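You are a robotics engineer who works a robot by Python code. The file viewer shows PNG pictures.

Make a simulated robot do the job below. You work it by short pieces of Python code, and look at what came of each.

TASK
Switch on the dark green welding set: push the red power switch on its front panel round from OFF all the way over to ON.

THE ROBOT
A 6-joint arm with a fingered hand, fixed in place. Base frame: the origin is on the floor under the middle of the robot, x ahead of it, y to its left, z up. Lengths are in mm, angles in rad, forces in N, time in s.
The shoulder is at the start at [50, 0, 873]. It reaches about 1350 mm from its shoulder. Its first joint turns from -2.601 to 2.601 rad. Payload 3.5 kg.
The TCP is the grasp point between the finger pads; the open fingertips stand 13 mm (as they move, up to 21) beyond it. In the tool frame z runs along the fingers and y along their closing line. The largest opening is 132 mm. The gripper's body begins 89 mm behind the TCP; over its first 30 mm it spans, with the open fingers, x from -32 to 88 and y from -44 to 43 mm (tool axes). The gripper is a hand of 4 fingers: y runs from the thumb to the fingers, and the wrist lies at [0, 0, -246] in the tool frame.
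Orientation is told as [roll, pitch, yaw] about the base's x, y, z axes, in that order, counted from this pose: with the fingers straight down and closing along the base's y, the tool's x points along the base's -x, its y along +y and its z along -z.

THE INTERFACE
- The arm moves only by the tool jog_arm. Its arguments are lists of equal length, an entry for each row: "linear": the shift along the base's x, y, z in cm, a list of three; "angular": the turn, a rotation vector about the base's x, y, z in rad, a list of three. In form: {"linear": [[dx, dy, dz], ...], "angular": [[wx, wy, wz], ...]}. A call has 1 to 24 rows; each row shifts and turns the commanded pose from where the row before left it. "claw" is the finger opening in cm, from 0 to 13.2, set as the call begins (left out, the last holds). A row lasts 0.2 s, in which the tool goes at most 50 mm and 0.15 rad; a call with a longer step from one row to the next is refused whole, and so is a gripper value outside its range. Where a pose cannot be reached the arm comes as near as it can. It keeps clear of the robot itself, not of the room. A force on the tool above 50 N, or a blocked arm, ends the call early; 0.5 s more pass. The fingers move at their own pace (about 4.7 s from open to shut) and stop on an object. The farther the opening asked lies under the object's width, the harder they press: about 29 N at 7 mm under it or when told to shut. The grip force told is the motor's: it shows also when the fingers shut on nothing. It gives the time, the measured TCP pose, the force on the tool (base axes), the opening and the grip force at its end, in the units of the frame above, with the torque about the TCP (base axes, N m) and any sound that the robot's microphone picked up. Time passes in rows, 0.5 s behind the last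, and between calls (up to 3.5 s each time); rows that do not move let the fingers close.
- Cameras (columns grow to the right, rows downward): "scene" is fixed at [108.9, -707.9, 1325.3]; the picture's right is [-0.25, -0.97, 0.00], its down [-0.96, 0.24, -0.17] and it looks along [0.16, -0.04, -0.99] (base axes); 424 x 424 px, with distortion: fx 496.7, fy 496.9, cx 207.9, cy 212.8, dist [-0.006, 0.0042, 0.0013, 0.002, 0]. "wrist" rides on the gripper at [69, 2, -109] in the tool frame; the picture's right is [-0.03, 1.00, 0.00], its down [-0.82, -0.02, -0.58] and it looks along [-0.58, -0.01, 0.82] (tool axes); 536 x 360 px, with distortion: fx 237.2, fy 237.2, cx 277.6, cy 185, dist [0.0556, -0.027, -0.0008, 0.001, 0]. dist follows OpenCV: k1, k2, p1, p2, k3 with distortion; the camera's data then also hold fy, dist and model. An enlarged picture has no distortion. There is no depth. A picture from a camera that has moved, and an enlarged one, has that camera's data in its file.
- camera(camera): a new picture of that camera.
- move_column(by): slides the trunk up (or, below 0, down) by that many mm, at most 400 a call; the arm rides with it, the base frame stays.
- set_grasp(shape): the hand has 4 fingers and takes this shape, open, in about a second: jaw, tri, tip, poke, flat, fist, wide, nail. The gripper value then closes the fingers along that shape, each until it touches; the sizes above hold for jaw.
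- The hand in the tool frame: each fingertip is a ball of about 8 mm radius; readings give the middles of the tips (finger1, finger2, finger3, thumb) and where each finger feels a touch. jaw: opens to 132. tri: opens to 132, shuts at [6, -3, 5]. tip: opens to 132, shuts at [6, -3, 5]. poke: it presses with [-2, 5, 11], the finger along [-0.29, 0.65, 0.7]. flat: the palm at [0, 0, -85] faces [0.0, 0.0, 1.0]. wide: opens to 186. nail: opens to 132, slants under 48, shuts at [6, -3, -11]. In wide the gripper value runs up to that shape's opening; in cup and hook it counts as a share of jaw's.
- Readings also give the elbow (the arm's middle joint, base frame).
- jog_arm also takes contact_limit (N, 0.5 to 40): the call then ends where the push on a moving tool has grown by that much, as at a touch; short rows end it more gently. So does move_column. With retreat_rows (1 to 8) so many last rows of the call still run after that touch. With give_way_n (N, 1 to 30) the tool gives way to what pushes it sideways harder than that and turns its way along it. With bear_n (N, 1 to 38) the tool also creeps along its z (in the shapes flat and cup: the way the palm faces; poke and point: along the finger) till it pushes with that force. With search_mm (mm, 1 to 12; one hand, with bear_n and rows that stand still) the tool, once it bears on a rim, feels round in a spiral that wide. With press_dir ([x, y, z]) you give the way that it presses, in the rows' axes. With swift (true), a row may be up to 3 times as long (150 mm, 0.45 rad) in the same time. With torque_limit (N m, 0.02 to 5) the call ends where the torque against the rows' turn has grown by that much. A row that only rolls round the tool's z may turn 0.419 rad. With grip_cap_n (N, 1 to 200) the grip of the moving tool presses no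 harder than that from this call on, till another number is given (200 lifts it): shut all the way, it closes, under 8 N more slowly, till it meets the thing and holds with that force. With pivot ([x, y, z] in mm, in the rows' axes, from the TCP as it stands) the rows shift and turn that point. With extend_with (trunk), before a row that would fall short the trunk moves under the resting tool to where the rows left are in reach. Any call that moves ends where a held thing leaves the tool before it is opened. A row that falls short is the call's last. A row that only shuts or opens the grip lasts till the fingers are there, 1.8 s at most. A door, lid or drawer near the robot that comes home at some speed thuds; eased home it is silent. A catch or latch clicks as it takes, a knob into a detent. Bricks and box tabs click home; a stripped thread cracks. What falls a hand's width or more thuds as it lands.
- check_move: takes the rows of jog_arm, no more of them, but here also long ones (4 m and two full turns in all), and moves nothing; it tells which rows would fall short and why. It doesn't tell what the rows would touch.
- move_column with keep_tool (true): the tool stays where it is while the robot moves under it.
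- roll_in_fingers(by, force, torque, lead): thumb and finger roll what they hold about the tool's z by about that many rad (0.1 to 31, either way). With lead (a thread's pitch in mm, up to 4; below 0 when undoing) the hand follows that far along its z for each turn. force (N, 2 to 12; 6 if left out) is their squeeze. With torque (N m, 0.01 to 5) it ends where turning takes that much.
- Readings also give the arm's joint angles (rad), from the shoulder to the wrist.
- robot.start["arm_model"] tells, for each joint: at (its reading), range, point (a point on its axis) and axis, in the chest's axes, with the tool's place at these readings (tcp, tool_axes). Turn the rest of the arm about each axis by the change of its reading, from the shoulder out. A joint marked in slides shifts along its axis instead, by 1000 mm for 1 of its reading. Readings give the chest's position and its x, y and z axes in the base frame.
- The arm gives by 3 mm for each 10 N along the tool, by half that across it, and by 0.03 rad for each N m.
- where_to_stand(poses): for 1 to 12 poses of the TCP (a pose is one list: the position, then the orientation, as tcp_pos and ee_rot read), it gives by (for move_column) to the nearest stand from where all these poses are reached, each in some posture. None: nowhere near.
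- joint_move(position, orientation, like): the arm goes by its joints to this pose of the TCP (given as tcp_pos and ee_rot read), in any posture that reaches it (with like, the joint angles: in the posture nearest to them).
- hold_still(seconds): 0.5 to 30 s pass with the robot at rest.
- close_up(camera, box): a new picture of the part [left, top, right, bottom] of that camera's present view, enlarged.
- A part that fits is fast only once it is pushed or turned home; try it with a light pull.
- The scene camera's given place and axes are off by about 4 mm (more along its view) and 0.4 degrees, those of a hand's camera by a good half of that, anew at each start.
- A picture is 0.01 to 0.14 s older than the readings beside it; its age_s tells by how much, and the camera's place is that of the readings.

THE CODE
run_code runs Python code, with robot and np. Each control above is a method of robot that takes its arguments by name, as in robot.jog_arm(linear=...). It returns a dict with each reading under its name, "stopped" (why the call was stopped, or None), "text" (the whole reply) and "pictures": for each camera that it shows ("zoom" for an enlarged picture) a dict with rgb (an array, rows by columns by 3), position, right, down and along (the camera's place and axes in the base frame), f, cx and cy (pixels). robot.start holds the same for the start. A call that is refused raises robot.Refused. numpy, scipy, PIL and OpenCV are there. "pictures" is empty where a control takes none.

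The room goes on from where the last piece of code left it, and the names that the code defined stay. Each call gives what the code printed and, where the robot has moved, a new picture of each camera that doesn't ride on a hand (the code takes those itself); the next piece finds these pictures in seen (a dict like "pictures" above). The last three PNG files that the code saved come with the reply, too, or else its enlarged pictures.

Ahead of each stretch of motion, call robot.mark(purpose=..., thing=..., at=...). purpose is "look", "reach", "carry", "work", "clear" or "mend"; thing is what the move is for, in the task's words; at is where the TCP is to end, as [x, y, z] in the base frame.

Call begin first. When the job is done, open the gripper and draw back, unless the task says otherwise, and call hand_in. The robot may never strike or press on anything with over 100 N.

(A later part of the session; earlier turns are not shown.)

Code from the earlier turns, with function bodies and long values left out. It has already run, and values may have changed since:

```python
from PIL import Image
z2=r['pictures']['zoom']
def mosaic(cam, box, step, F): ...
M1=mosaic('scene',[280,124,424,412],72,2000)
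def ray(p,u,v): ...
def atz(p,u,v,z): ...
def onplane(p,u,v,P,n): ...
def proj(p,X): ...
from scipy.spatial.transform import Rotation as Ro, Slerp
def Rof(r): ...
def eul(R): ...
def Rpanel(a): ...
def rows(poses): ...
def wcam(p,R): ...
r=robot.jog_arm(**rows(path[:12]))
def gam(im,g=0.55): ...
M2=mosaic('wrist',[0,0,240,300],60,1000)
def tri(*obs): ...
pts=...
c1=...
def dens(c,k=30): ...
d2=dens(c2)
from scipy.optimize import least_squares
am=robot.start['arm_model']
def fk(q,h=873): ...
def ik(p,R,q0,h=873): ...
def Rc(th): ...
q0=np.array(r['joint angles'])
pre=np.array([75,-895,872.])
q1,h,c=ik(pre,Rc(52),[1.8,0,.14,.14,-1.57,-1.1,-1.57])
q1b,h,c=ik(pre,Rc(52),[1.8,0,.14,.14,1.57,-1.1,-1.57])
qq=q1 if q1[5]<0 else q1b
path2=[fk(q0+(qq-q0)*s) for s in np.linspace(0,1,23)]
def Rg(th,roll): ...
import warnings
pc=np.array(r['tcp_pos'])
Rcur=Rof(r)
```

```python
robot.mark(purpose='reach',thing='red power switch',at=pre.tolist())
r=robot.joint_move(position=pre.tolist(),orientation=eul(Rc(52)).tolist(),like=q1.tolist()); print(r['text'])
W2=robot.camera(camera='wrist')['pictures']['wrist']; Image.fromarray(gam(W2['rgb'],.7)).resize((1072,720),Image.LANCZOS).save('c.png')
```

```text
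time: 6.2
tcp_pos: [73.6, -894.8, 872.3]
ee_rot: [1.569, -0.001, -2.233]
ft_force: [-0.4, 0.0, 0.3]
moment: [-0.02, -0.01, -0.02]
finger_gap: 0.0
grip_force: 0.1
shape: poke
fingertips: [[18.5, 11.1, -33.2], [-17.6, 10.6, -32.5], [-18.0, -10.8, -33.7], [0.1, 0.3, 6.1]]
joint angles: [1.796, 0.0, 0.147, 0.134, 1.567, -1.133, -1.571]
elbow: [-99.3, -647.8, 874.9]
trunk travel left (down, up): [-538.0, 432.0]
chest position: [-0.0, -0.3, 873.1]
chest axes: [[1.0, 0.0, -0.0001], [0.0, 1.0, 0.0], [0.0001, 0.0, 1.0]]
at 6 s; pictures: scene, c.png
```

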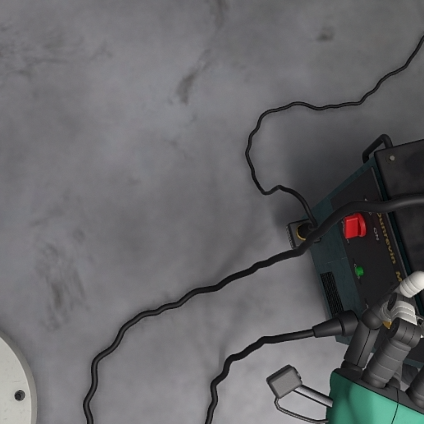

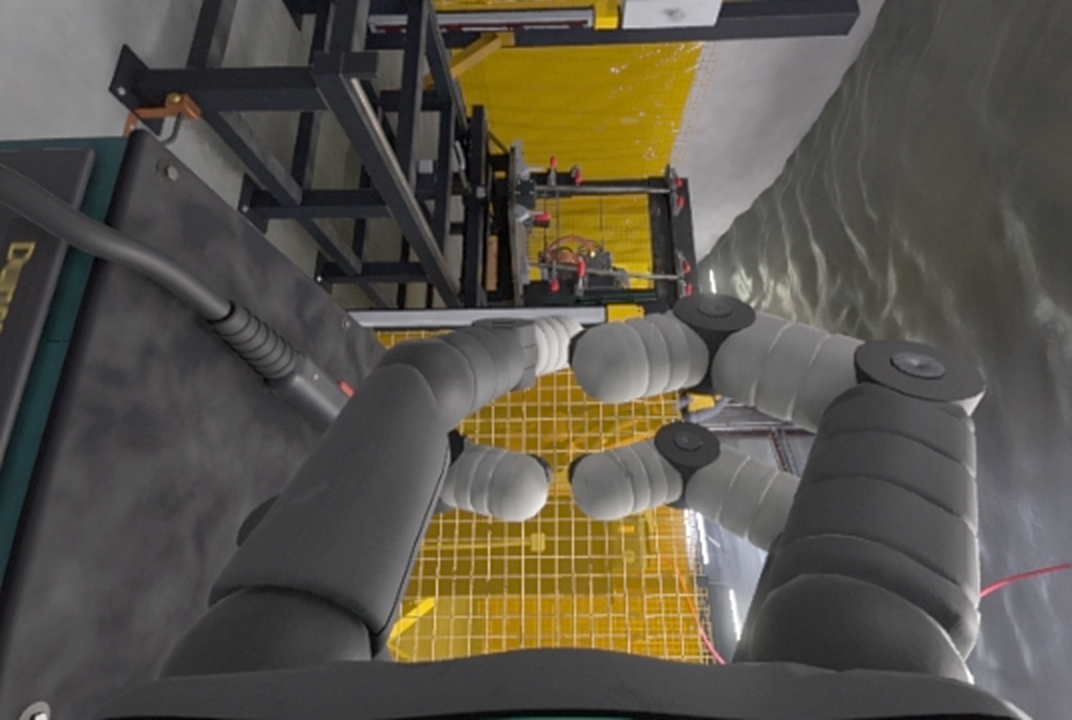

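```python
M3=mosaic('wrist',[0,50,180,230],60,1000)
robot.mark(purpose='reach',thing='red power switch',at=[74,-895,484])
r=robot.move_column(by=-388); print(r['text'])
W3=robot.camera(camera='wrist')['pictures']['wrist']; Image.fromarray(gam(W3['rgb'],.7)).resize((1072,720),Image.LANCZOS).save('c.png')
M4=mosaic('wrist',[130,10,490,270],90,1000); Image.fromarray(gam(M4['rgb'],.7)).save('m4.png'); print(M4['rgb'].shape,{k:v for k,v in M4.items() if k!='rgb'})
```

```text
time: 10.9
tcp_pos: [76.1, -894.9, 485.1]
ee_rot: [1.569, -0.002, -2.233]
ft_force: [-0.8, -0.4, 0.0]
moment: [0.0, 0.0, -0.04]
finger_gap: 0.0
grip_force: 0.1
shape: poke
fingertips: [[18.5, 11.1, -33.2], [-17.6, 10.6, -32.5], [-18.0, -10.8, -33.7], [0.1, 0.3, 6.1]]
joint angles: [1.794, 0.0, 0.147, 0.134, 1.569, -1.131, -1.573]
elbow: [-96.2, -646.4, 484.6]
trunk travel left (down, up): [-150.0, 820.0]
chest position: [0.4, 0.2, 485.2]
chest axes: [[1.0, 0.0, 0.0], [0.0, 1.0, 0.0], [0.0, 0.0, 1.0]]
(1084, 1696, 3) {'position': array([  32.9, -773.4,  487.2]), 'right': array([-0.0123, -0.0184,  0.9997]), 'down': array([-0.9573, -0.2889, -0.0172]), 'along': array([ 0.2891, -0.9572, -0.0141]), 'f': 1000, 'cx': 721.0503186112941, 'cy': 728.9169520547946}
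at 11 s; pictures: scene, c.png, m4.png
```

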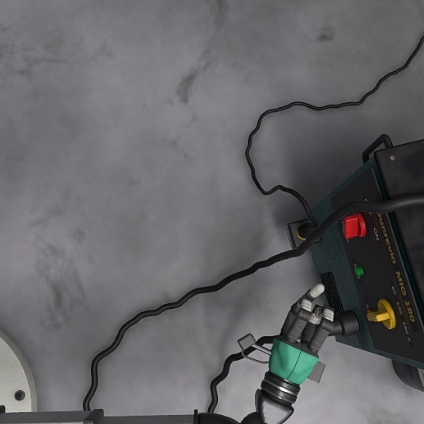

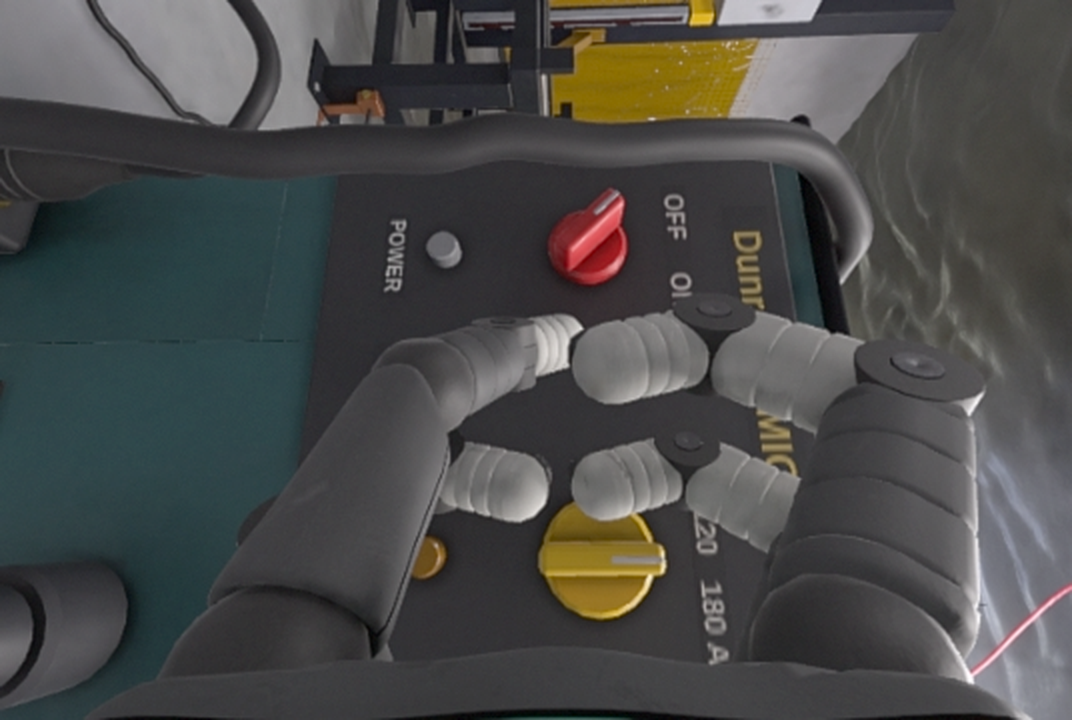

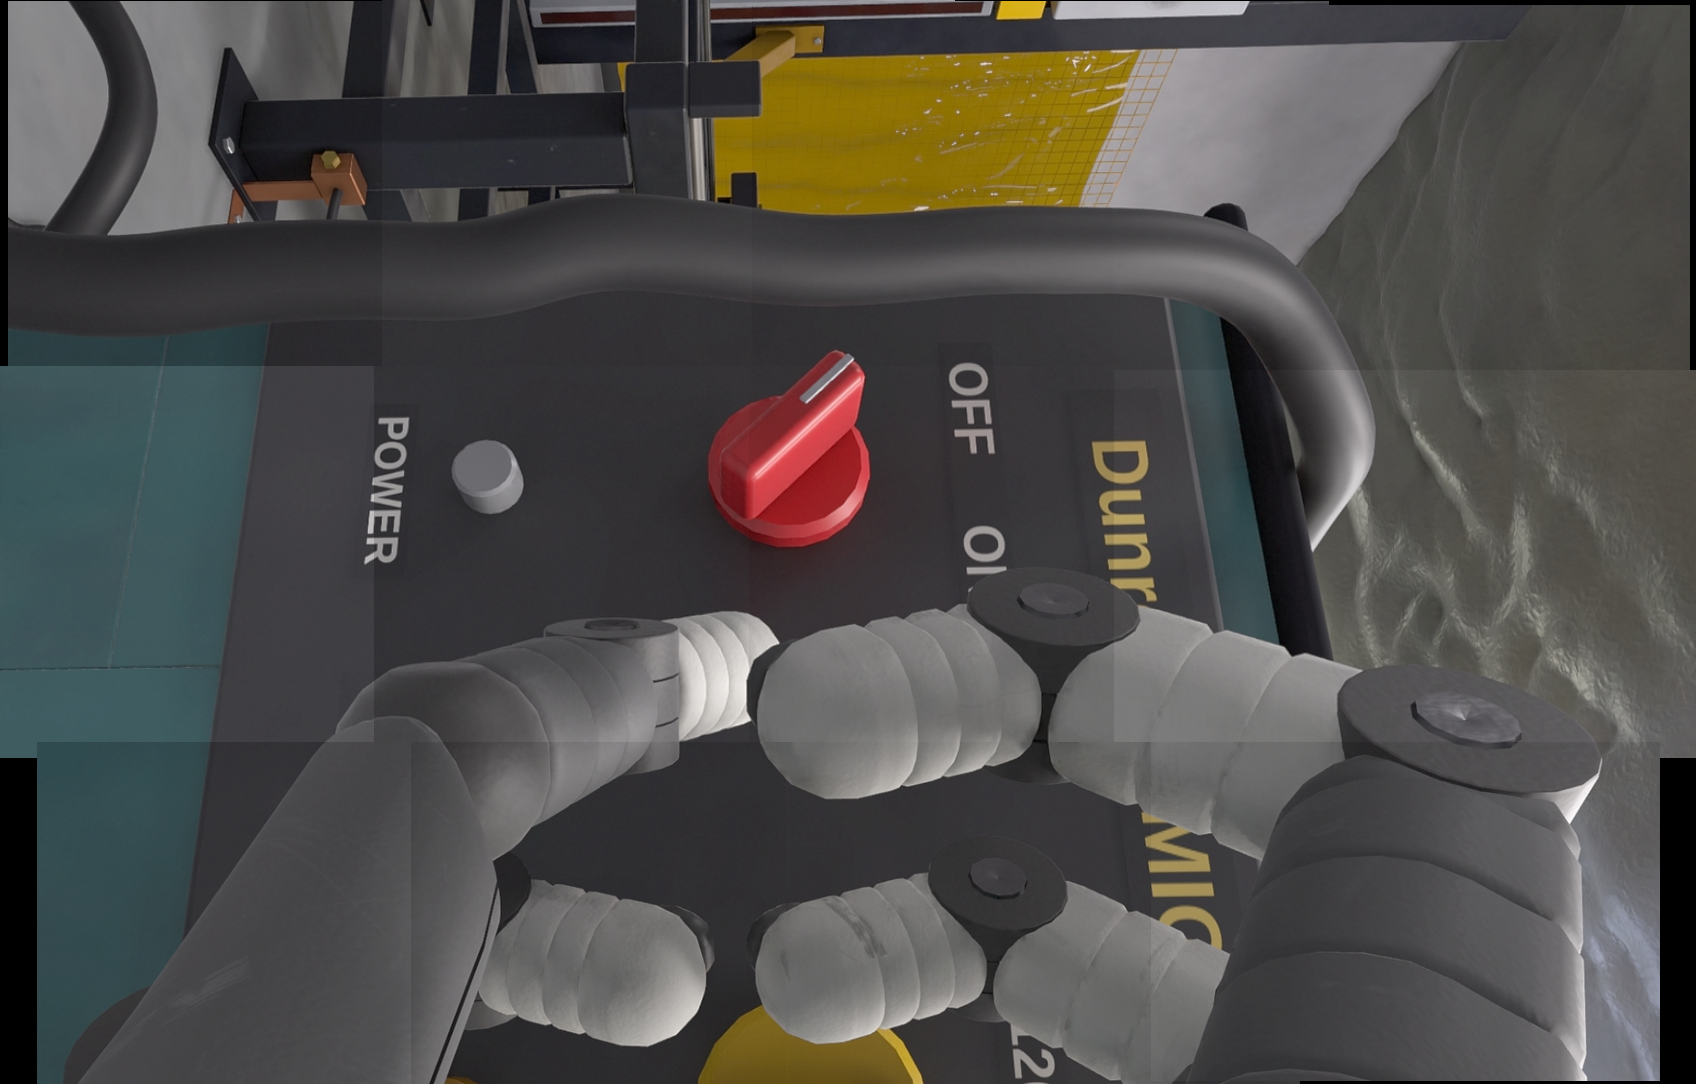

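```python
def up(p,k):
    q=dict(p); h,w=p['rgb'].shape[:2]; q['rgb']=np.array(Image.fromarray(p['rgb']).resize((w*k,h*k),Image.LANCZOS)); q['f']=p['f']*k; q['cx']=(p['cx']+.5)*k-.5; q['cy']=(p['cy']+.5)*k-.5; return q
K4=up(robot.close_up(camera='wrist',box=[250,88,340,148])['pictures']['zoom'],2); Image.fromarray(gam(K4['rgb'],.8)).save('a.png')
H1=up(robot.close_up(camera='scene',box=[262,275,352,365])['pictures']['zoom'],2); Image.fromarray(gam(H1['rgb'],.7)).save('b.png')
K1=up(z2,2); Image.fromarray(K1['rgb']).save('c.png')
pc=np.array(r['tcp_pos']);Rcur=Rof(r)
tips=pc+np.array(r['fingertips'])@Rcur.T
print(tips,proj(H1,tips),proj(M4,tips))
c4=np.array([(10,278),(130,284),(300,270),(450,270),(520,262),(600,243),(700,249),(820,260),(1000,250),(1150,253),(1230,275),(1290,330),(1335,420),(1330,480)],float)
d1=dens(c1)
for q in c4:
    res=[tri((M4,q),(M1,t)) for t in d1]; j=np.argmin([x[1][0] for x in res]); 
    res2=[tri((M4,q),(M2,t)) for t in d2]; j2=np.argmin([x[1][0] for x in res2]); print(q,res[j][0],res2[j2][0])
print(tri((M4,(484,468)),(M2,(395,667))))
```

```text
[[  61.3214864  -859.89166737  496.22259781]
 [  39.67594212 -888.79212279  495.79354215]
 [  38.42700508 -888.3798659   474.39657506]
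 [  80.97295733 -898.57162874  485.38884135]] [[404.42627468 273.38939046]
 [598.47653346 354.67850036]
 [570.2664395  358.83153466]
 [571.53320863 109.19063269]] [[833.96666234 702.77638939]
 [815.72242929 966.7128855 ]
 [624.91106533 980.59458768]
 [720.31189781 655.43725506]]
[ 10. 278.] [ 165.7 -921.6  356.6] [ 153.8 -908.4  368.5]
[130. 284.] [ 172.8 -931.8  371.5] [ 154.9 -911.4  386.3]
[300. 270.] [ 171.7 -927.9  406.4] [ 160.3 -915.3  413.1]
[450. 270.] [ 172.3 -929.5  434.4] [ 162.7 -918.8  438. ]
[520. 262.] [ 171.7 -927.2  448.3] [ 166.9 -922.   449.7]
[600. 243.] [ 169.8 -921.   464.2] [ 170.3 -921.5  464.2]
[700. 249.] [ 175.8 -929.5  482.1] [ 172.6 -926.1  482.2]
[820. 260.] [ 184.8 -943.3  506.4] [ 174.8 -932.2  505.2]
[1000.  250.] [ 185.8 -942.7  543.3] [ 181.1 -937.4  541.4]
[1150.  253.] [ 186.2 -944.9  574.8] [ 186.1 -944.9  575. ]
[1230.  275.] [ 186.3 -952.1  594.7] [ 188.9 -955.2  596.6]
[1290.  330.] [ 181.1 -963.6  612.5] [ 183.6 -966.9  614.7]
[1335.  420.] [ 171.1 -984.   632.1] [ 173.9 -976.6  621. ]
[1330.  480.] [  170.3 -1010.3   645.5] [ 168.3 -986.8  621.1]
(array([ 167.4, -988.6,  424.5]), [2.4, 2.4])
at 11 s; pictures: a.png, b.png, c.png
```

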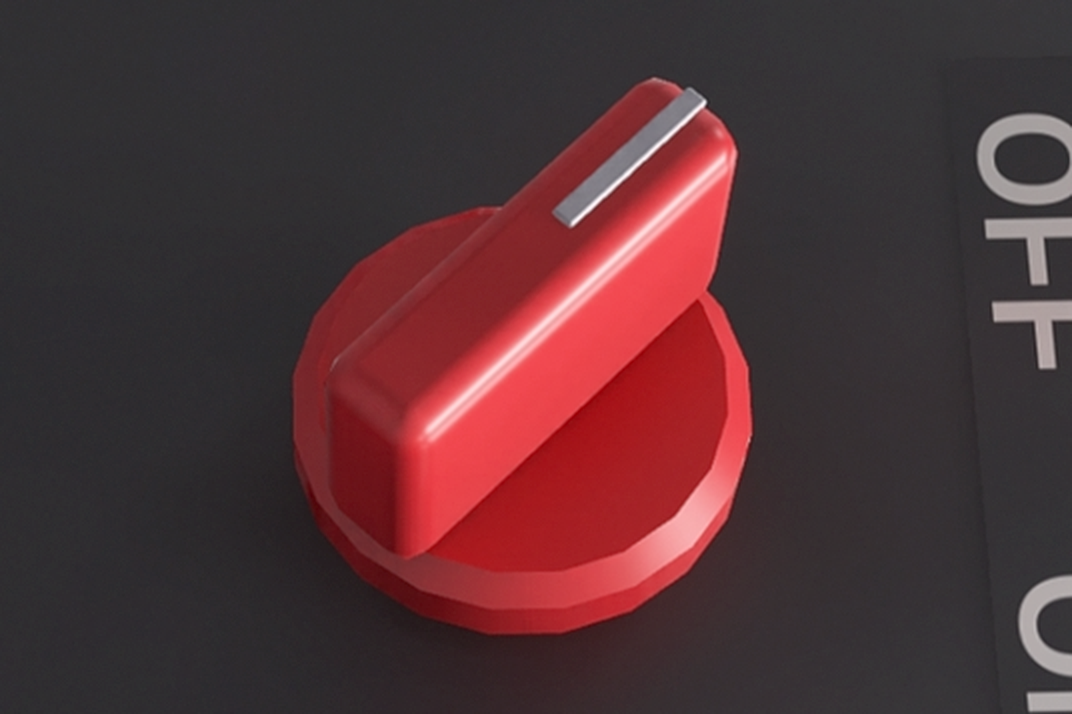

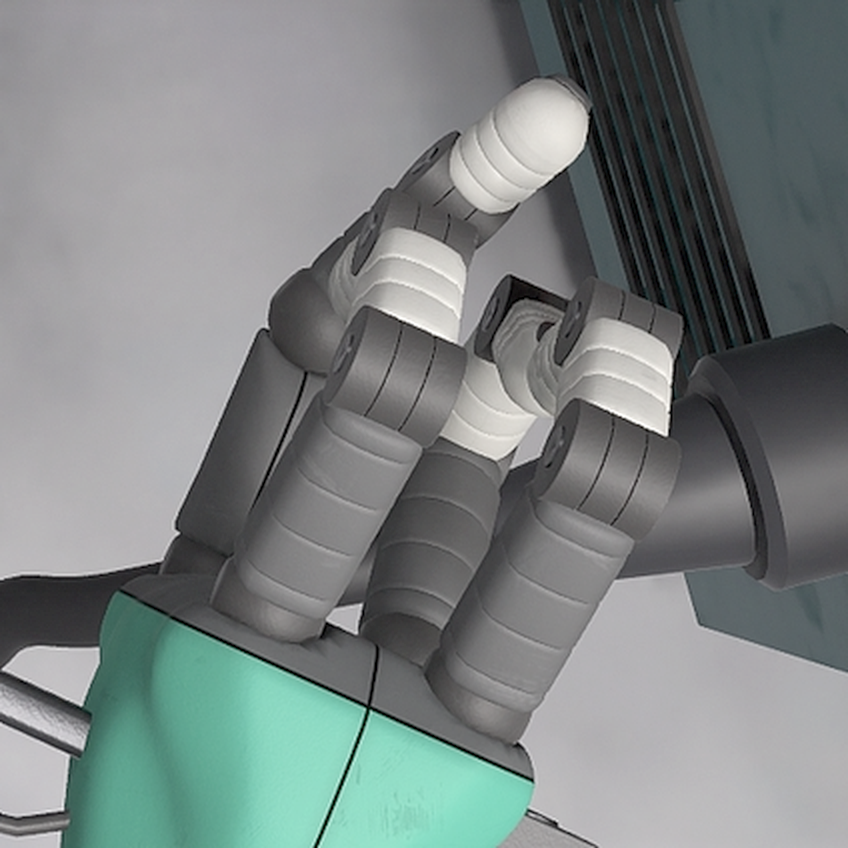

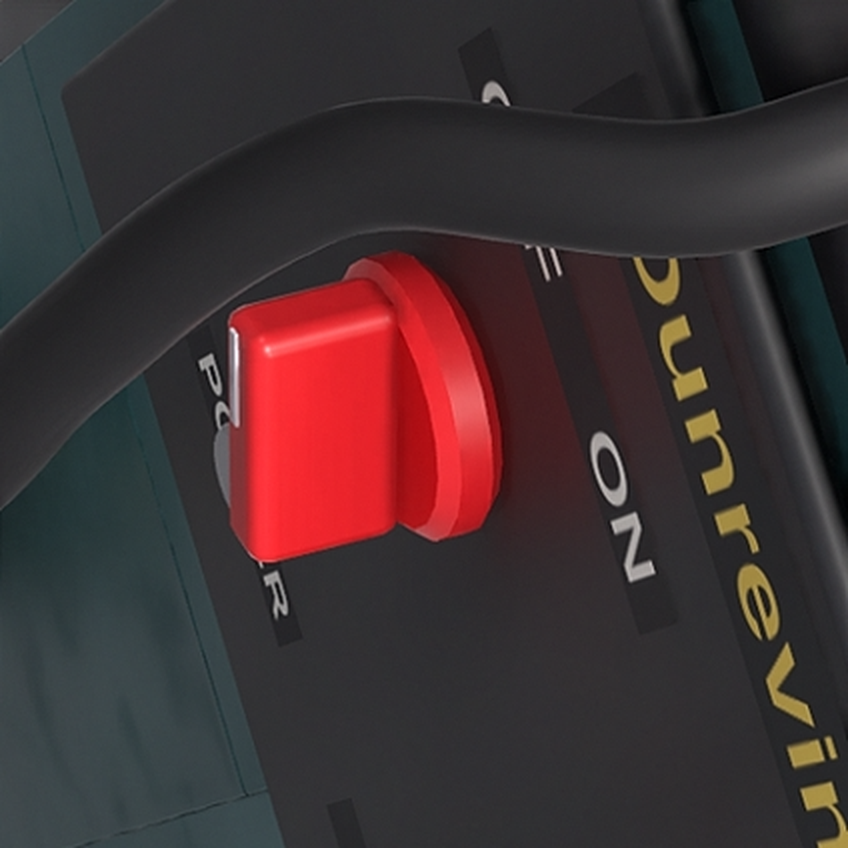

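```python
obs={k:[('s',M1,a),('w',M2,b)] for k,(a,b) in pts.items()}
obs['lamp']=[('w',M4,(484,468)),('w',M2,(393,667))]
obs['mark_out']=[('w',K4,(696,95)),('s',K1,(232,329))]
obs['mark_in']=[('w',K4,(564,216)),('s',K1,(233,424))]
obs['corner_up']=[('w',K4,(727,142)),('s',K1,(256,351))]
obs['corner_lo']=[('w',K4,(413,428)),('s',K1,(254,556))]
obs['O']=[('w',M4,(984,542)),('s',K1,(609,461)),('w',M2,(87,857))]
obs['O2']=[('w',M4,(968,378)),('w',M2,(237,929))]
obs['bolt'].append(('w',W2,(168/2-.25,172/2-.25)))
known=[('s',H1,(543,122),tips[3]),('w',M4,(722,669),tips[3]),('w',M4,(840,712),tips[0]),('w',M4,(822,970),tips[1]),('w',M4,(640,975),tips[2])]
def adj(p,v):
    B=np.array([p['right'],p['down'],p['along']]).T; B2=B@Ro.from_rotvec(v[3:]).as_matrix(); q=dict(p)
    q.update(position=p['position']+B@v[:3],right=B2[:,0],down=B2[:,1],along=B2[:,2]); return q
names=list(obs); X0=np.array([tri(*[(p,q) for c,p,q in obs[k]])[0] for k in names])
def res(v):
    cv={'s':v[:6],'w':v[6:12]}; X=v[12:].reshape(-1,3); o=[v[:3]/[4,4,7],v[3:6]/0.007,v[6:9]/2.3,v[9:12]/0.004]
    for k,x in zip(names,X):
        for c,p,q in obs[k]:
            pp=adj(p,cv[c]); D=np.linalg.norm(x-pp['position']); o.append(np.cross(ray(pp,*q),x-pp['position'])/(0.4+0.001*D))
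    for c,p,q,x in known:
        pp=adj(p,cv[c]); o.append(np.cross(ray(pp,*q),x-pp['position'])/0.9)
    return np.concatenate(o)
s=least_squares(res,np.r_[np.zeros(12),X0.ravel()],x_scale='jac'); print(s.cost,s.x[:12].round(4)); vs,vw=s.x[:6],s.x[6:12]
P=dict(zip(names,s.x[12:].reshape(-1,3)))
for k in P: print(k,P[k].round(1))
K4a,K1a,M4a,M2a,M1a=adj(K4,vw),adj(K1,vs),adj(M4,vw),adj(M2,vw),adj(M1,vs)
print('base lo',tri((K4a,(415,553)),(K1a,(397,528))),'base up',tri((K4a,(712,282)),(K1a,(397,318))))
cab=[]
for q in c4[1:11]:
    ra=[tri((M4a,q),(M1a,t)) for t in d1]; j=np.argmin([x[1][0] for x in ra]); 
    rb=[tri((M4a,q),(M2a,t)) for t in d2]; j2=np.argmin([x[1][0] for x in rb]); print(q,ra[j][0],rb[j2][0]); cab.append(rb[j2][0])
cab=np.array(cab)
```

```text
5.129913352755854 [ 1.5790e+00  1.8100e-02  5.1525e+00  8.0000e-04  4.9000e-03 -3.2000e-03
 -6.9630e-01 -8.2730e-01 -2.5107e+00  1.1000e-03 -2.2000e-03 -8.0000e-04]
pbl [ 236.7 -994.7  361.9]
bl [ 249.  -999.1   52.6]
br [  -69.9 -1000.8    50.3]
green [  90.2 -986.2  423.8]
bolt [  236.6 -1016.7   633. ]
ON [ 141.6 -994.3  547.8]
ptl [ 237.3 -997.1  601. ]
earth [ 200.4 -932.9  175. ]
lamp [ 165.2 -984.4  426. ]
mark_out [ 178.8 -963.   513.4]
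mark_in [ 167.4 -962.5  502.5]
corner_up [ 175.2 -964.3  515.8]
corner_lo [ 149.7 -963.8  490.3]
O [ 147.5 -993.8  547.7]
O2 [ 194.7 -993.7  547.7]
base lo (array([ 149.3, -983.7,  490.7]), [0.5, 0.5]) base up (array([ 175.1, -983.6,  516.7]), [0.1, 0.1])
[130. 284.] [ 149.7 -902.4  389.7] [ 151.8 -904.9  387.8]
[300. 270.] [ 161.1 -913.1  411.5] [ 157.8 -909.5  413.6]
[450. 270.] [ 168.8 -922.5  434.7] [ 159.6 -912.2  438.1]
[520. 262.] [ 168.2 -920.4  448.2] [ 163.  -914.5  449.7]
[600. 243.] [ 166.5 -914.3  463.7] [ 167.4 -915.4  463.7]
[700. 249.] [ 167.5 -917.4  481.3] [ 169.9 -920.1  481.2]
[820. 260.] [ 173.6 -927.6  503.8] [ 171.8 -925.5  503.5]
[1000.  250.] [ 178.4 -931.4  539.3] [ 178.  -931.   539.2]
[1150.  253.] [ 183.3 -938.6  571.8] [ 183.  -938.3  571.7]
[1230.  275.] [ 186.  -948.4  592.9] [ 186.  -948.6  593. ]
at 11 s; pictures: none, as the robot has not moved
```

```python
H2=up(robot.close_up(camera='scene',box=[230,274,410,424])['pictures']['zoom'],2); Image.fromarray(gam(H2['rgb'],.7)).save('b.png')
def totool(X): return (X-pc)@Rcur
for nm,q,x in [('f1 dip',(1053,603),28),('f1 pip',(1468,720),28.5),('f2 dip',(998,879),-8.5),('th ip',(612,628),15),('th mp',(450,765),18)]:
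    print(nm,totool(onplane(M4a,*q,pc+x*Rcur[:,0],Rcur[:,0])).round(1))
print('yellow front',atz(M1a,385,789,520), atz(M1a,360,783,476))
```

```text
f1 dip [ 28.   30.1 -30.1]
f1 pip [ 28.5  54.8 -50.2]
f2 dip [ -8.5  30.6 -27.6]
th ip [ 15.  -12.7  -9.8]
th mp [ 18.  -24.2 -39.4]
yellow front [  15.82790276 -960.25925463  520.        ] [  15.53605065 -964.70446475  476.        ]
at 11 s; pictures: b.png
```

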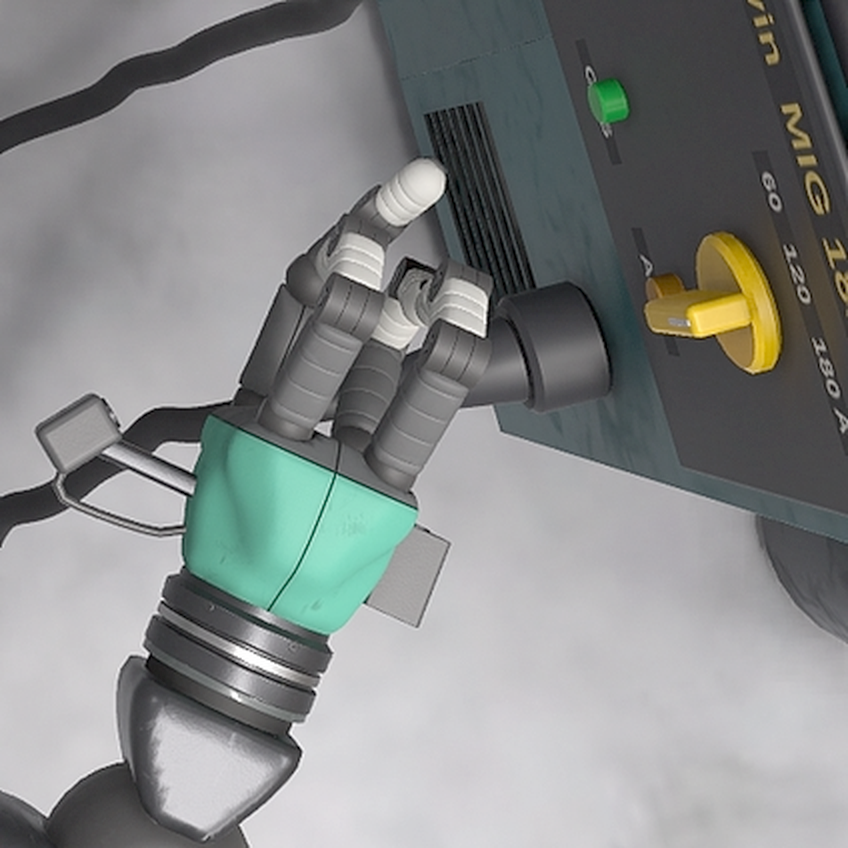

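```python
H2a=adj(H2,vs)
bx=[totool(atz(H2a,*q,500)) for q in [(451,542),(418,627)]]; print(bx)
tipT=np.array([0.1,0.3,6.1]); C=np.array([165.5,-971.5,500.]); WZ=pc[2]-246.3*Rcur[2,2]
def pose(tip,th=50):
    def mk(a): return Rc(th)@Ro.from_rotvec([-a,0,0]).as_matrix()
    a=least_squares(lambda a:(tip-mk(a[0])@(tipT+[0,0,246.3]))[2]-WZ,[0.]).x[0]; R=mk(a); return tip-R@tipT,R
def axes(a):
    a=np.radians(a); lo=np.array([np.sin(a),0,-np.cos(a)]); nn=np.array([-np.cos(a),0,-np.sin(a)]); return lo,nn
def tipat(a,rad=13,lat=12.7):
    lo,nn=axes(a); return C+rad*lo+lat*nn
def chain(ps,rad): return [(p,rad) for a,b in zip(ps[:-1],ps[1:]) for p in np.linspace(a,b,8)]
parts=dict(f1=chain([[18.5,11,-33],[18,30,-29],[18,55,-50],[18,35,-95]],11),f2=chain([[-18,11,-33],[-18,30,-28],[-18,55,-50],[-18,35,-95]],12),f3=chain([[-18,-11,-33],[-18,-30,-28],[-18,-55,-50],[-18,-35,-95]],12),
 th=chain([[6,-13,-10],[18,-24,-39],[18,-35,-95]],11),tip=chain([tipT,[6,-13,-10]],8),box=[(np.array([b[0],y,b[2]]),1) for b in bx for y in (-15,15)]+[(np.array([-35,y,-89]),1) for y in(-40,0,40)])
cd=dens(cab)
def clear(p,R,a):
    lo,nn=axes(a); o={}
    for k,L in parts.items():
        X=np.array([p+R@q for q,_ in L]); rr=np.array([x for _,x in L])
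        loc=np.stack([(X-C)@lo,(X-C)@nn,X[:,1]+973.5],1); db=np.linalg.norm(np.maximum(abs(loc)-[19,4.7,10.5],0),axis=1)-rr
        o[k]=(int((np.linalg.norm(X[:,None]-cd,axis=2).min(1)-rr-8).min()),round(float(db.min()),1),int((X[:,1]-rr).min()))
    return o
for th in (46,50,54):
    print(th,'(hose, bar, deepest y)')
    for a in (-45,0,45,55): print(a,tipat(a).round(1),clear(*pose(tipat(a),th),a))
t0=pc+Rcur@tipT; t1=tipat(-45,12.5,19.5)
ss=np.sin(np.linspace(0,np.pi/2,9))
app=[(pc,Rcur)]+[pose(t0+(t1-t0)*s,52-2*s) for s in ss[1:]]
print(t1,clear(*app[-1],-45)); print(robot.check_move(**rows(app))['text'])
arc=[pose(tipat(a)) for a in np.arange(-45,46,10)]
print(robot.check_move(**rows(app+arc))['text'])
```

```text
[array([ -50.44613277,   14.61146114, -104.49097483]), array([ -50.41712437,   14.55743879, -134.59702441])]
46 (hose, bar, deepest y)
-45 [ 147.3 -971.5  499.8] {'f1': (21, 29.9, -944), 'f2': (52, 34.7, -971), 'f3': (51, 29.5, -974), 'th': (22, 0.4, -967), 'tip': (29, -2.3, -979), 'box': (97, 98.5, -933)}
0 [ 152.8 -971.5  487. ] {'f1': (15, 24.6, -945), 'f2': (47, 33.3, -972), 'f3': (46, 37.1, -972), 'th': (15, 7.4, -967), 'tip': (28, -0.0, -979), 'box': (92, 104.8, -932)}
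45 [ 165.7 -971.5  481.8] {'f1': (2, 17.4, -945), 'f2': (36, 8.0, -973), 'f3': (36, 32.8, -972), 'th': (3, 12.7, -966), 'tip': (23, 0.0, -979), 'box': (80, 81.8, -932)}
55 [ 168.9 -971.5  482.1] {'f1': (0, 17.5, -945), 'f2': (33, 4.1, -973), 'f3': (34, 28.6, -972), 'th': (1, 13.1, -966), 'tip': (22, 0.0, -979), 'box': (77, 78.3, -932)}
50 (hose, bar, deepest y)
-45 [ 147.3 -971.5  499.8] {'f1': (24, 30.3, -945), 'f2': (54, 35.3, -974), 'f3': (53, 30.1, -976), 'th': (25, 0.9, -968), 'tip': (31, -1.8, -979), 'box': (101, 99.1, -940)}
0 [ 152.8 -971.5  487. ] {'f1': (17, 25.4, -946), 'f2': (48, 33.9, -975), 'f3': (48, 37.7, -975), 'th': (19, 8.1, -967), 'tip': (29, -0.0, -979), 'box': (96, 105.6, -940)}
45 [ 165.7 -971.5  481.8] {'f1': (4, 16.5, -946), 'f2': (38, 8.5, -975), 'f3': (39, 33.1, -975), 'th': (7, 13.3, -967), 'tip': (24, 0.0, -979), 'box': (84, 82.0, -940)}
55 [ 168.9 -971.5  482.1] {'f1': (2, 16.5, -946), 'f2': (35, 4.6, -975), 'f3': (37, 28.8, -975), 'th': (4, 13.6, -967), 'tip': (23, 0.0, -979), 'box': (81, 78.3, -940)}
54 (hose, bar, deepest y)
-45 [ 147.3 -971.5  499.8] {'f1': (27, 30.6, -946), 'f2': (56, 35.8, -977), 'f3': (56, 30.6, -979), 'th': (27, 1.4, -968), 'tip': (32, -1.5, -979), 'box': (105, 99.7, -948)}
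0 [ 152.8 -971.5  487. ] {'f1': (20, 26.3, -947), 'f2': (50, 34.3, -978), 'f3': (51, 38.3, -978), 'th': (22, 8.8, -968), 'tip': (30, -0.0, -979), 'box': (100, 106.3, -948)}
45 [ 165.7 -971.5  481.8] {'f1': (7, 15.4, -947), 'f2': (40, 9.0, -978), 'f3': (42, 33.5, -977), 'th': (10, 13.8, -968), 'tip': (25, 0.0, -979), 'box': (88, 82.2, -948)}
55 [ 168.9 -971.5  482.1] {'f1': (4, 15.4, -947), 'f2': (37, 5.1, -978), 'f3': (40, 29.1, -977), 'th': (8, 14.0, -968), 'tip': (24, 0.0, -979), 'box': (85, 78.4, -948)}
[ 142.872583   -971.5         504.94974747] {'f1': (29, 34.7, -944), 'f2': (59, 41.2, -974), 'f3': (57, 33.0, -976), 'th': (28, 3.8, -968), 'tip': (33, 4.3, -979), 'box': (105, 103.5, -941)}
every row is in reach
fingertips at the last pose, as now bent (base frame): [[123.0, -932.0, 512.0], [99.0, -960.0, 512.0], [101.0, -961.0, 490.0], [141.0, -972.0, 504.0]]
every row is in reach
fingertips at the last pose, as now bent (base frame): [[146.0, -933.0, 493.0], [123.0, -960.0, 493.0], [123.0, -960.0, 471.0], [164.0, -972.0, 481.0]]
at 11 s; pictures: scene
```

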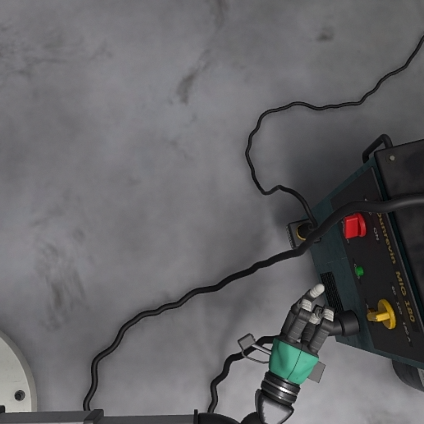

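```python
app=[(pc,Rcur)]+[pose(t0+(t1-t0)*s,52) for s in ss[1:]]
robot.mark(purpose='reach',thing='red power switch',at=app[-1][0].round().tolist())
r=robot.jog_arm(**rows(app)); print(r['text'])
def tipnow(r): return np.array(r['tcp_pos'])+Rof(r)@np.array(r['fingertips'][3])
print(tipnow(r),t1)
def look():
    global KW,KS
    KW=up(robot.close_up(camera='wrist',box=[170,70,380,210])['pictures']['zoom'],2); Image.fromarray(gam(KW['rgb'],.8)).save('a.png')
    KS=up(robot.close_up(camera='scene',box=[305,190,395,280])['pictures']['zoom'],2); Image.fromarray(gam(KS['rgb'],.8)).save('b.png')
look()
for k in ('mark_out','mark_in','corner_up','corner_lo'): print(k,proj(adj(KW,vw),P[k]).round())
print(proj(adj(KS,vs),tipnow(r)))
```

```text
time: 13.0
tcp_pos: [136.1, -967.7, 503.8]
ee_rot: [1.642, -0.003, -2.23]
ft_force: [-0.3, -0.4, -0.3]
moment: [0.03, 0.03, 0.0]
finger_gap: 0.0
grip_force: 0.1
shape: poke
fingertips: [[18.5, 11.1, -33.2], [-17.6, 10.6, -32.5], [-18.0, -10.8, -33.7], [0.1, 0.3, 6.1]]
joint angles: [1.702, 0.0, 0.178, 0.166, 1.655, -1.044, -1.614]
elbow: [-41.6, -717.8, 489.4]
joints allow a turn about the tool's z of: [4.538, -1.396]
trunk travel left (down, up): [-150.0, 820.0]
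chest position: [0.4, 0.2, 485.6]
chest axes: [[1.0, 0.0, 0.0], [0.0, 1.0, 0.0], [0.0, 0.0, 1.0]]
[ 140.95543549 -971.33284822  504.53291201] [ 142.872583   -971.5         504.94974747]
mark_out [621. 175.]
mark_in [532. 264.]
corner_up [644. 208.]
corner_lo [430. 421.]
[465.31238713 480.38563888]
at 13 s; pictures: scene, a.png, b.png
```

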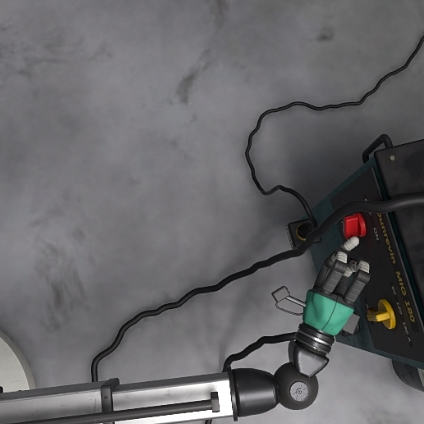

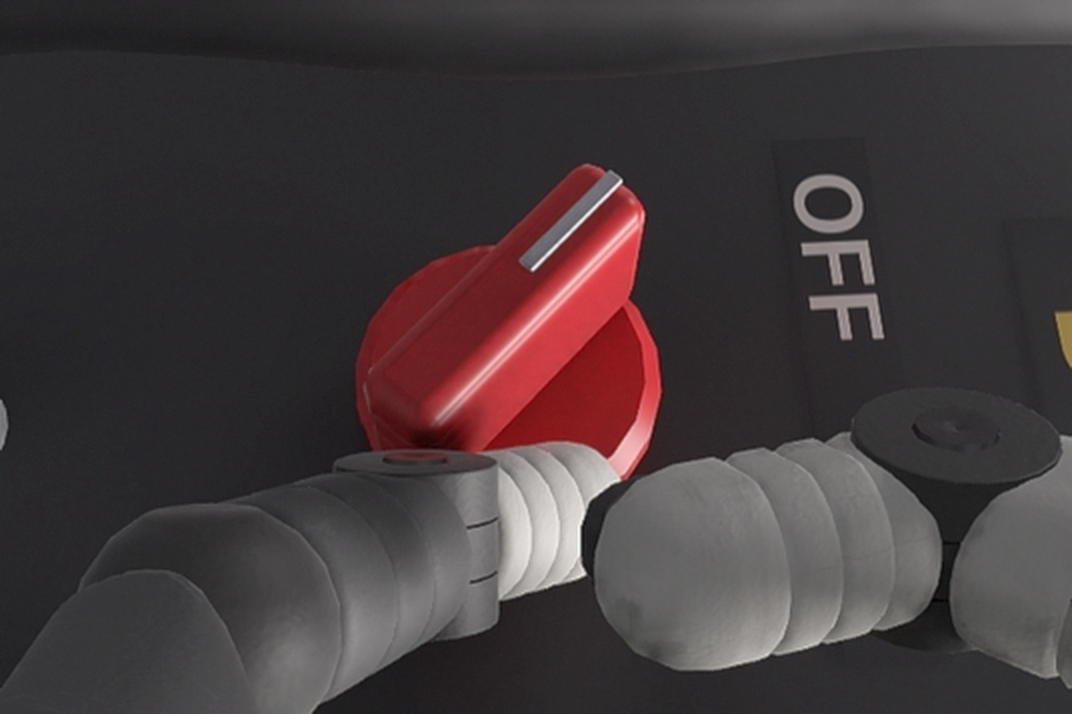

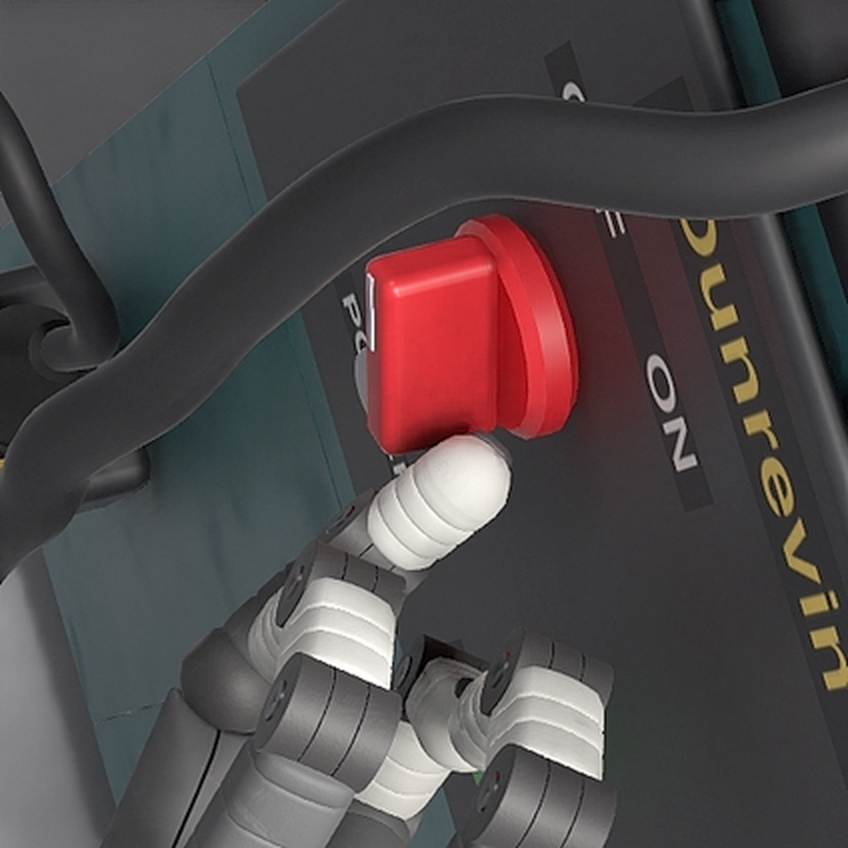

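```python
off=np.array([1.3,0,0])
arc=[app[-1]]+[pose(tipat(-45,12.7,16)+off,52)]+[pose(tipat(a)+off,52) for a in np.arange(-45,46,7.5)]
ck=robot.check_move(**rows(arc))['text']; print(ck)
if ck.startswith('every'):
    robot.mark(purpose='work',thing='red power switch',at=arc[-1][0].round().tolist())
    r=robot.jog_arm(**rows(arc),contact_limit=20); print(r['text']); print(tipnow(r),tipat(45)); look()
```

```text
every row is in reach
fingertips at the last pose, as now bent (base frame): [[146.0, -934.0, 493.0], [124.0, -962.0, 493.0], [124.0, -962.0, 471.0], [166.0, -972.0, 481.0]]
time: 16.2
tcp_pos: [160.0, -968.0, 481.3]
ee_rot: [1.558, 0.005, -2.239]
ft_force: [-0.1, 1.3, -0.2]
moment: [-0.01, 0.01, 0.01]
finger_gap: 0.0
grip_force: 0.2
shape: poke
fingertips: [[18.5, 11.1, -33.2], [-17.6, 10.6, -32.5], [-18.0, -10.8, -33.7], [0.7, 0.3, 6.1]]
joint angles: [1.672, 0.0, 0.176, 0.164, 1.555, -1.005, -1.557]
elbow: [-23.2, -713.9, 482.4]
joints allow a turn about the tool's z of: [4.538, -1.396]
trunk travel left (down, up): [-150.0, 820.0]
chest position: [0.4, -0.5, 483.6]
chest axes: [[1.0, 0.0, 0.0], [0.0, 1.0, 0.0], [0.0, 0.0, 1.0]]
heard: click
[ 165.22374114 -971.23291132  481.52541719] [ 165.71213203 -971.5         481.82735572]
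at 16 s; pictures: scene, a.png, b.png
```

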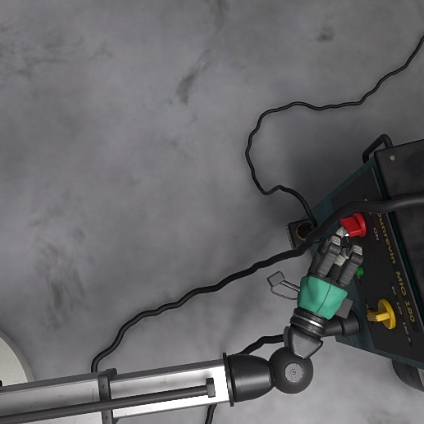

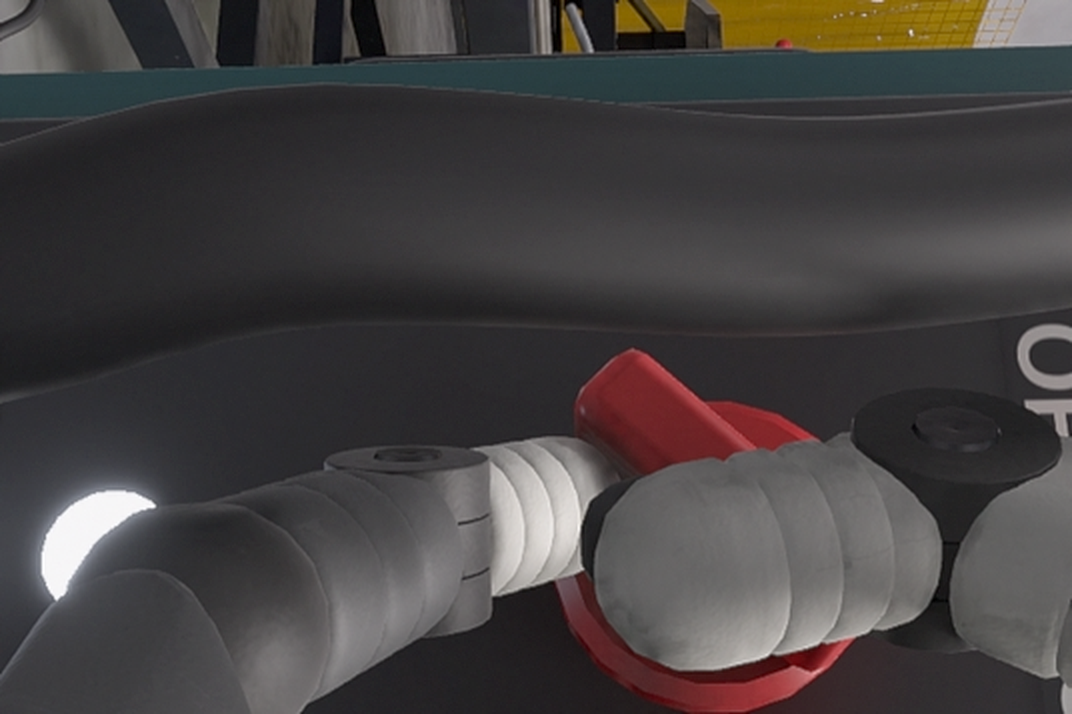

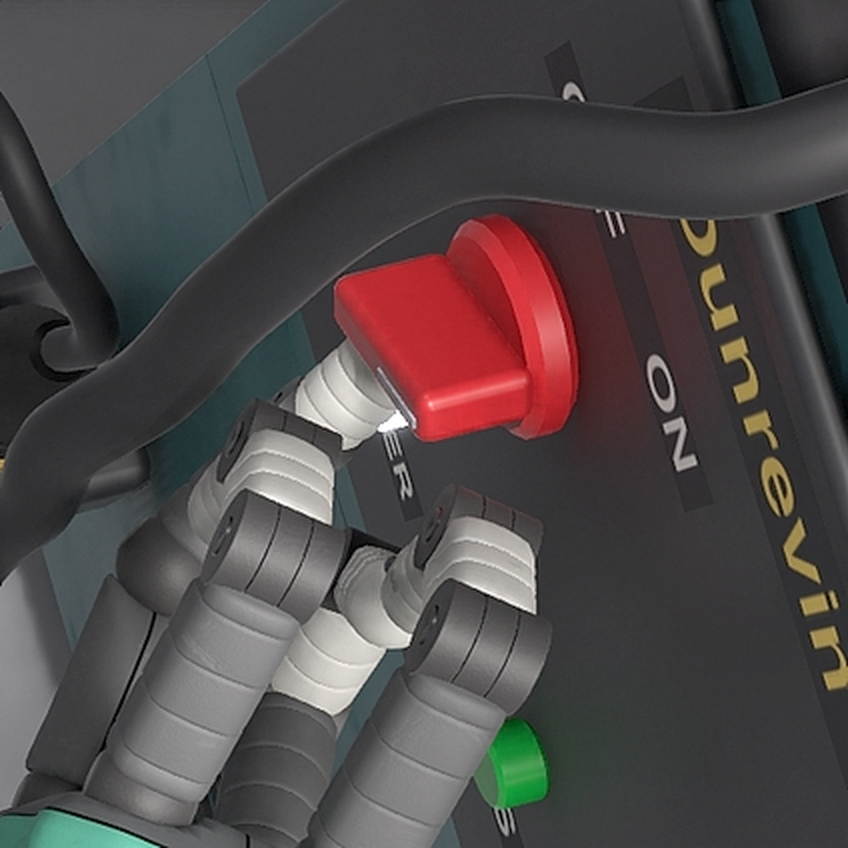

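```python
ny=np.array([0,1.,0])
def ang(p,a,b,y=-963.5):
    A_=onplane(p,*a,np.array([0,y,0]),ny);B_=onplane(p,*b,np.array([0,y,0]),ny); d=B_-A_; return A_.round(1),B_.round(1),round(float(np.degrees(np.arctan2(-d[0],d[2]))),1)
print('before',ang(K1a,(233,424),(232,329)),ang(K4a,(564,216),(696,95)))
print('now',ang(adj(KS,vs),(379,369),(412,426)),ang(adj(KS,vs),(447,260),(523,372),-983.6),ang(adj(KW,vw),(645,354),(757,450)))
tn=tipat(45)+off
out=[tn+np.array(d) for d in [(-4,2,-2),(-12,8,-3),(-26,19,-3),(-46,36,-2),(-68,58,0),(-86,82,1),(-98,104,2),(-104,120,2),(-106,127,2)]]
back=[arc[-1]]+[pose(t,52) for t in out]
for b in back[:5]: print(clear(*b,45))
print(robot.check_move(**rows(back))['text'])
```

```text
before (array([ 167.8, -963.5,  498.8]), array([ 179.5, -963.5,  510.6]), -44.9) (array([ 168.1, -963.5,  502.6]), array([ 179. , -963.5,  513.5]), -45.1)
now (array([ 163.8, -963.5,  500.6]), array([ 152.2, -963.5,  509.3]), 53.1) (array([ 180.3, -983.6,  492.4]), array([ 156.3, -983.6,  513.8]), 48.2) (array([ 179.5, -963.5,  489.7]), array([ 168. , -963.5,  501.2]), 45.0)
{'f1': (5, 15.9, -947), 'f2': (38, 7.5, -977), 'f3': (40, 32.4, -976), 'th': (7, 12.6, -967), 'tip': (24, -0.9, -979), 'box': (85, 80.8, -944)}
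{'f1': (7, 17.8, -945), 'f2': (39, 11.2, -975), 'f3': (41, 36.6, -974), 'th': (9, 17.3, -965), 'tip': (24, 3.3, -977), 'box': (88, 84.7, -942)}
{'f1': (14, 25.0, -939), 'f2': (43, 19.6, -969), 'f3': (42, 43.6, -968), 'th': (14, 25.3, -959), 'tip': (23, 9.7, -971), 'box': (94, 93.8, -936)}
{'f1': (28, 40.5, -928), 'f2': (51, 36.1, -958), 'f3': (47, 56.1, -957), 'th': (22, 39.1, -948), 'tip': (25, 21.5, -960), 'box': (107, 110.6, -925)}
{'f1': (52, 65.5, -911), 'f2': (68, 61.4, -941), 'f3': (59, 77.1, -940), 'th': (35, 59.7, -931), 'tip': (35, 41.4, -943), 'box': (126, 135.9, -908)}
every row is in reach
fingertips at the last pose, as now bent (base frame): [[40.0, -807.0, 495.0], [18.0, -835.0, 495.0], [18.0, -835.0, 473.0], [60.0, -844.0, 483.0]]
at 16 s; pictures: scene
```

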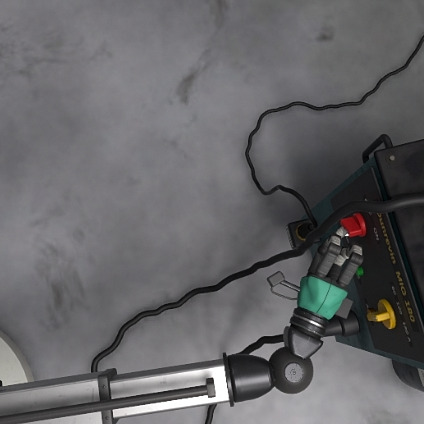

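```python
robot.mark(purpose='clear',thing='red power switch',at=back[-1][0].round().tolist())
r=robot.jog_arm(**rows(back)); print(r['text'])
if r['tcp_pos'][1]>-880:
    r=robot.set_grasp(shape='jaw'); print(r['text'])
KW=up(robot.close_up(camera='wrist',box=[195,85,375,205])['pictures']['zoom'],2); Image.fromarray(gam(KW['rgb'],.8)).save('a.png')
W4=robot.camera(camera='wrist')['pictures']['wrist']; Image.fromarray(gam(W4['rgb'],.7)).resize((1072,720),Image.LANCZOS).save('c.png')
```

```text
time: 18.5
tcp_pos: [55.3, -841.0, 482.5]
ee_rot: [1.562, 0.006, -2.239]
ft_force: [-0.2, -0.3, -0.6]
moment: [0.01, -0.04, -0.02]
finger_gap: 0.0
grip_force: 0.0
shape: poke
fingertips: [[18.5, 11.1, -33.2], [-17.6, 10.6, -32.5], [-18.0, -10.8, -33.7], [0.1, 0.1, 5.6]]
joint angles: [1.838, 0.0, 0.122, 0.112, 1.56, -1.169, -1.562]
elbow: [-113.1, -594.2, 481.4]
joints allow a turn about the tool's z of: [4.538, -1.396]
trunk travel left (down, up): [-150.0, 820.0]
chest position: [0.4, -0.5, 483.9]
chest axes: [[1.0, 0.0, 0.0], [0.0, 1.0, 0.0], [0.0, 0.0, 1.0]]
time: 19.4
tcp_pos: [55.4, -840.7, 482.9]
ee_rot: [1.563, 0.006, -2.239]
ft_force: [-0.1, -0.7, 0.7]
moment: [-0.02, -0.02, 0.0]
finger_gap: 127.7
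grip_force: 0.0
shape: jaw
fingertips: [[18.5, 71.3, 6.5], [-17.9, 71.8, 6.1], [-18.5, -71.4, 5.9], [16.6, -71.3, 5.8]]
joint angles: [1.838, 0.0, 0.122, 0.11, 1.564, -1.169, -1.562]
elbow: [-111.6, -592.1, 485.3]
trunk travel left (down, up): [-150.0, 820.0]
chest position: [0.4, -0.5, 483.9]
chest axes: [[1.0, 0.0, 0.0], [0.0, 1.0, 0.0], [0.0, 0.0, 1.0]]
at 19 s; pictures: scene, a.png, c.png
```

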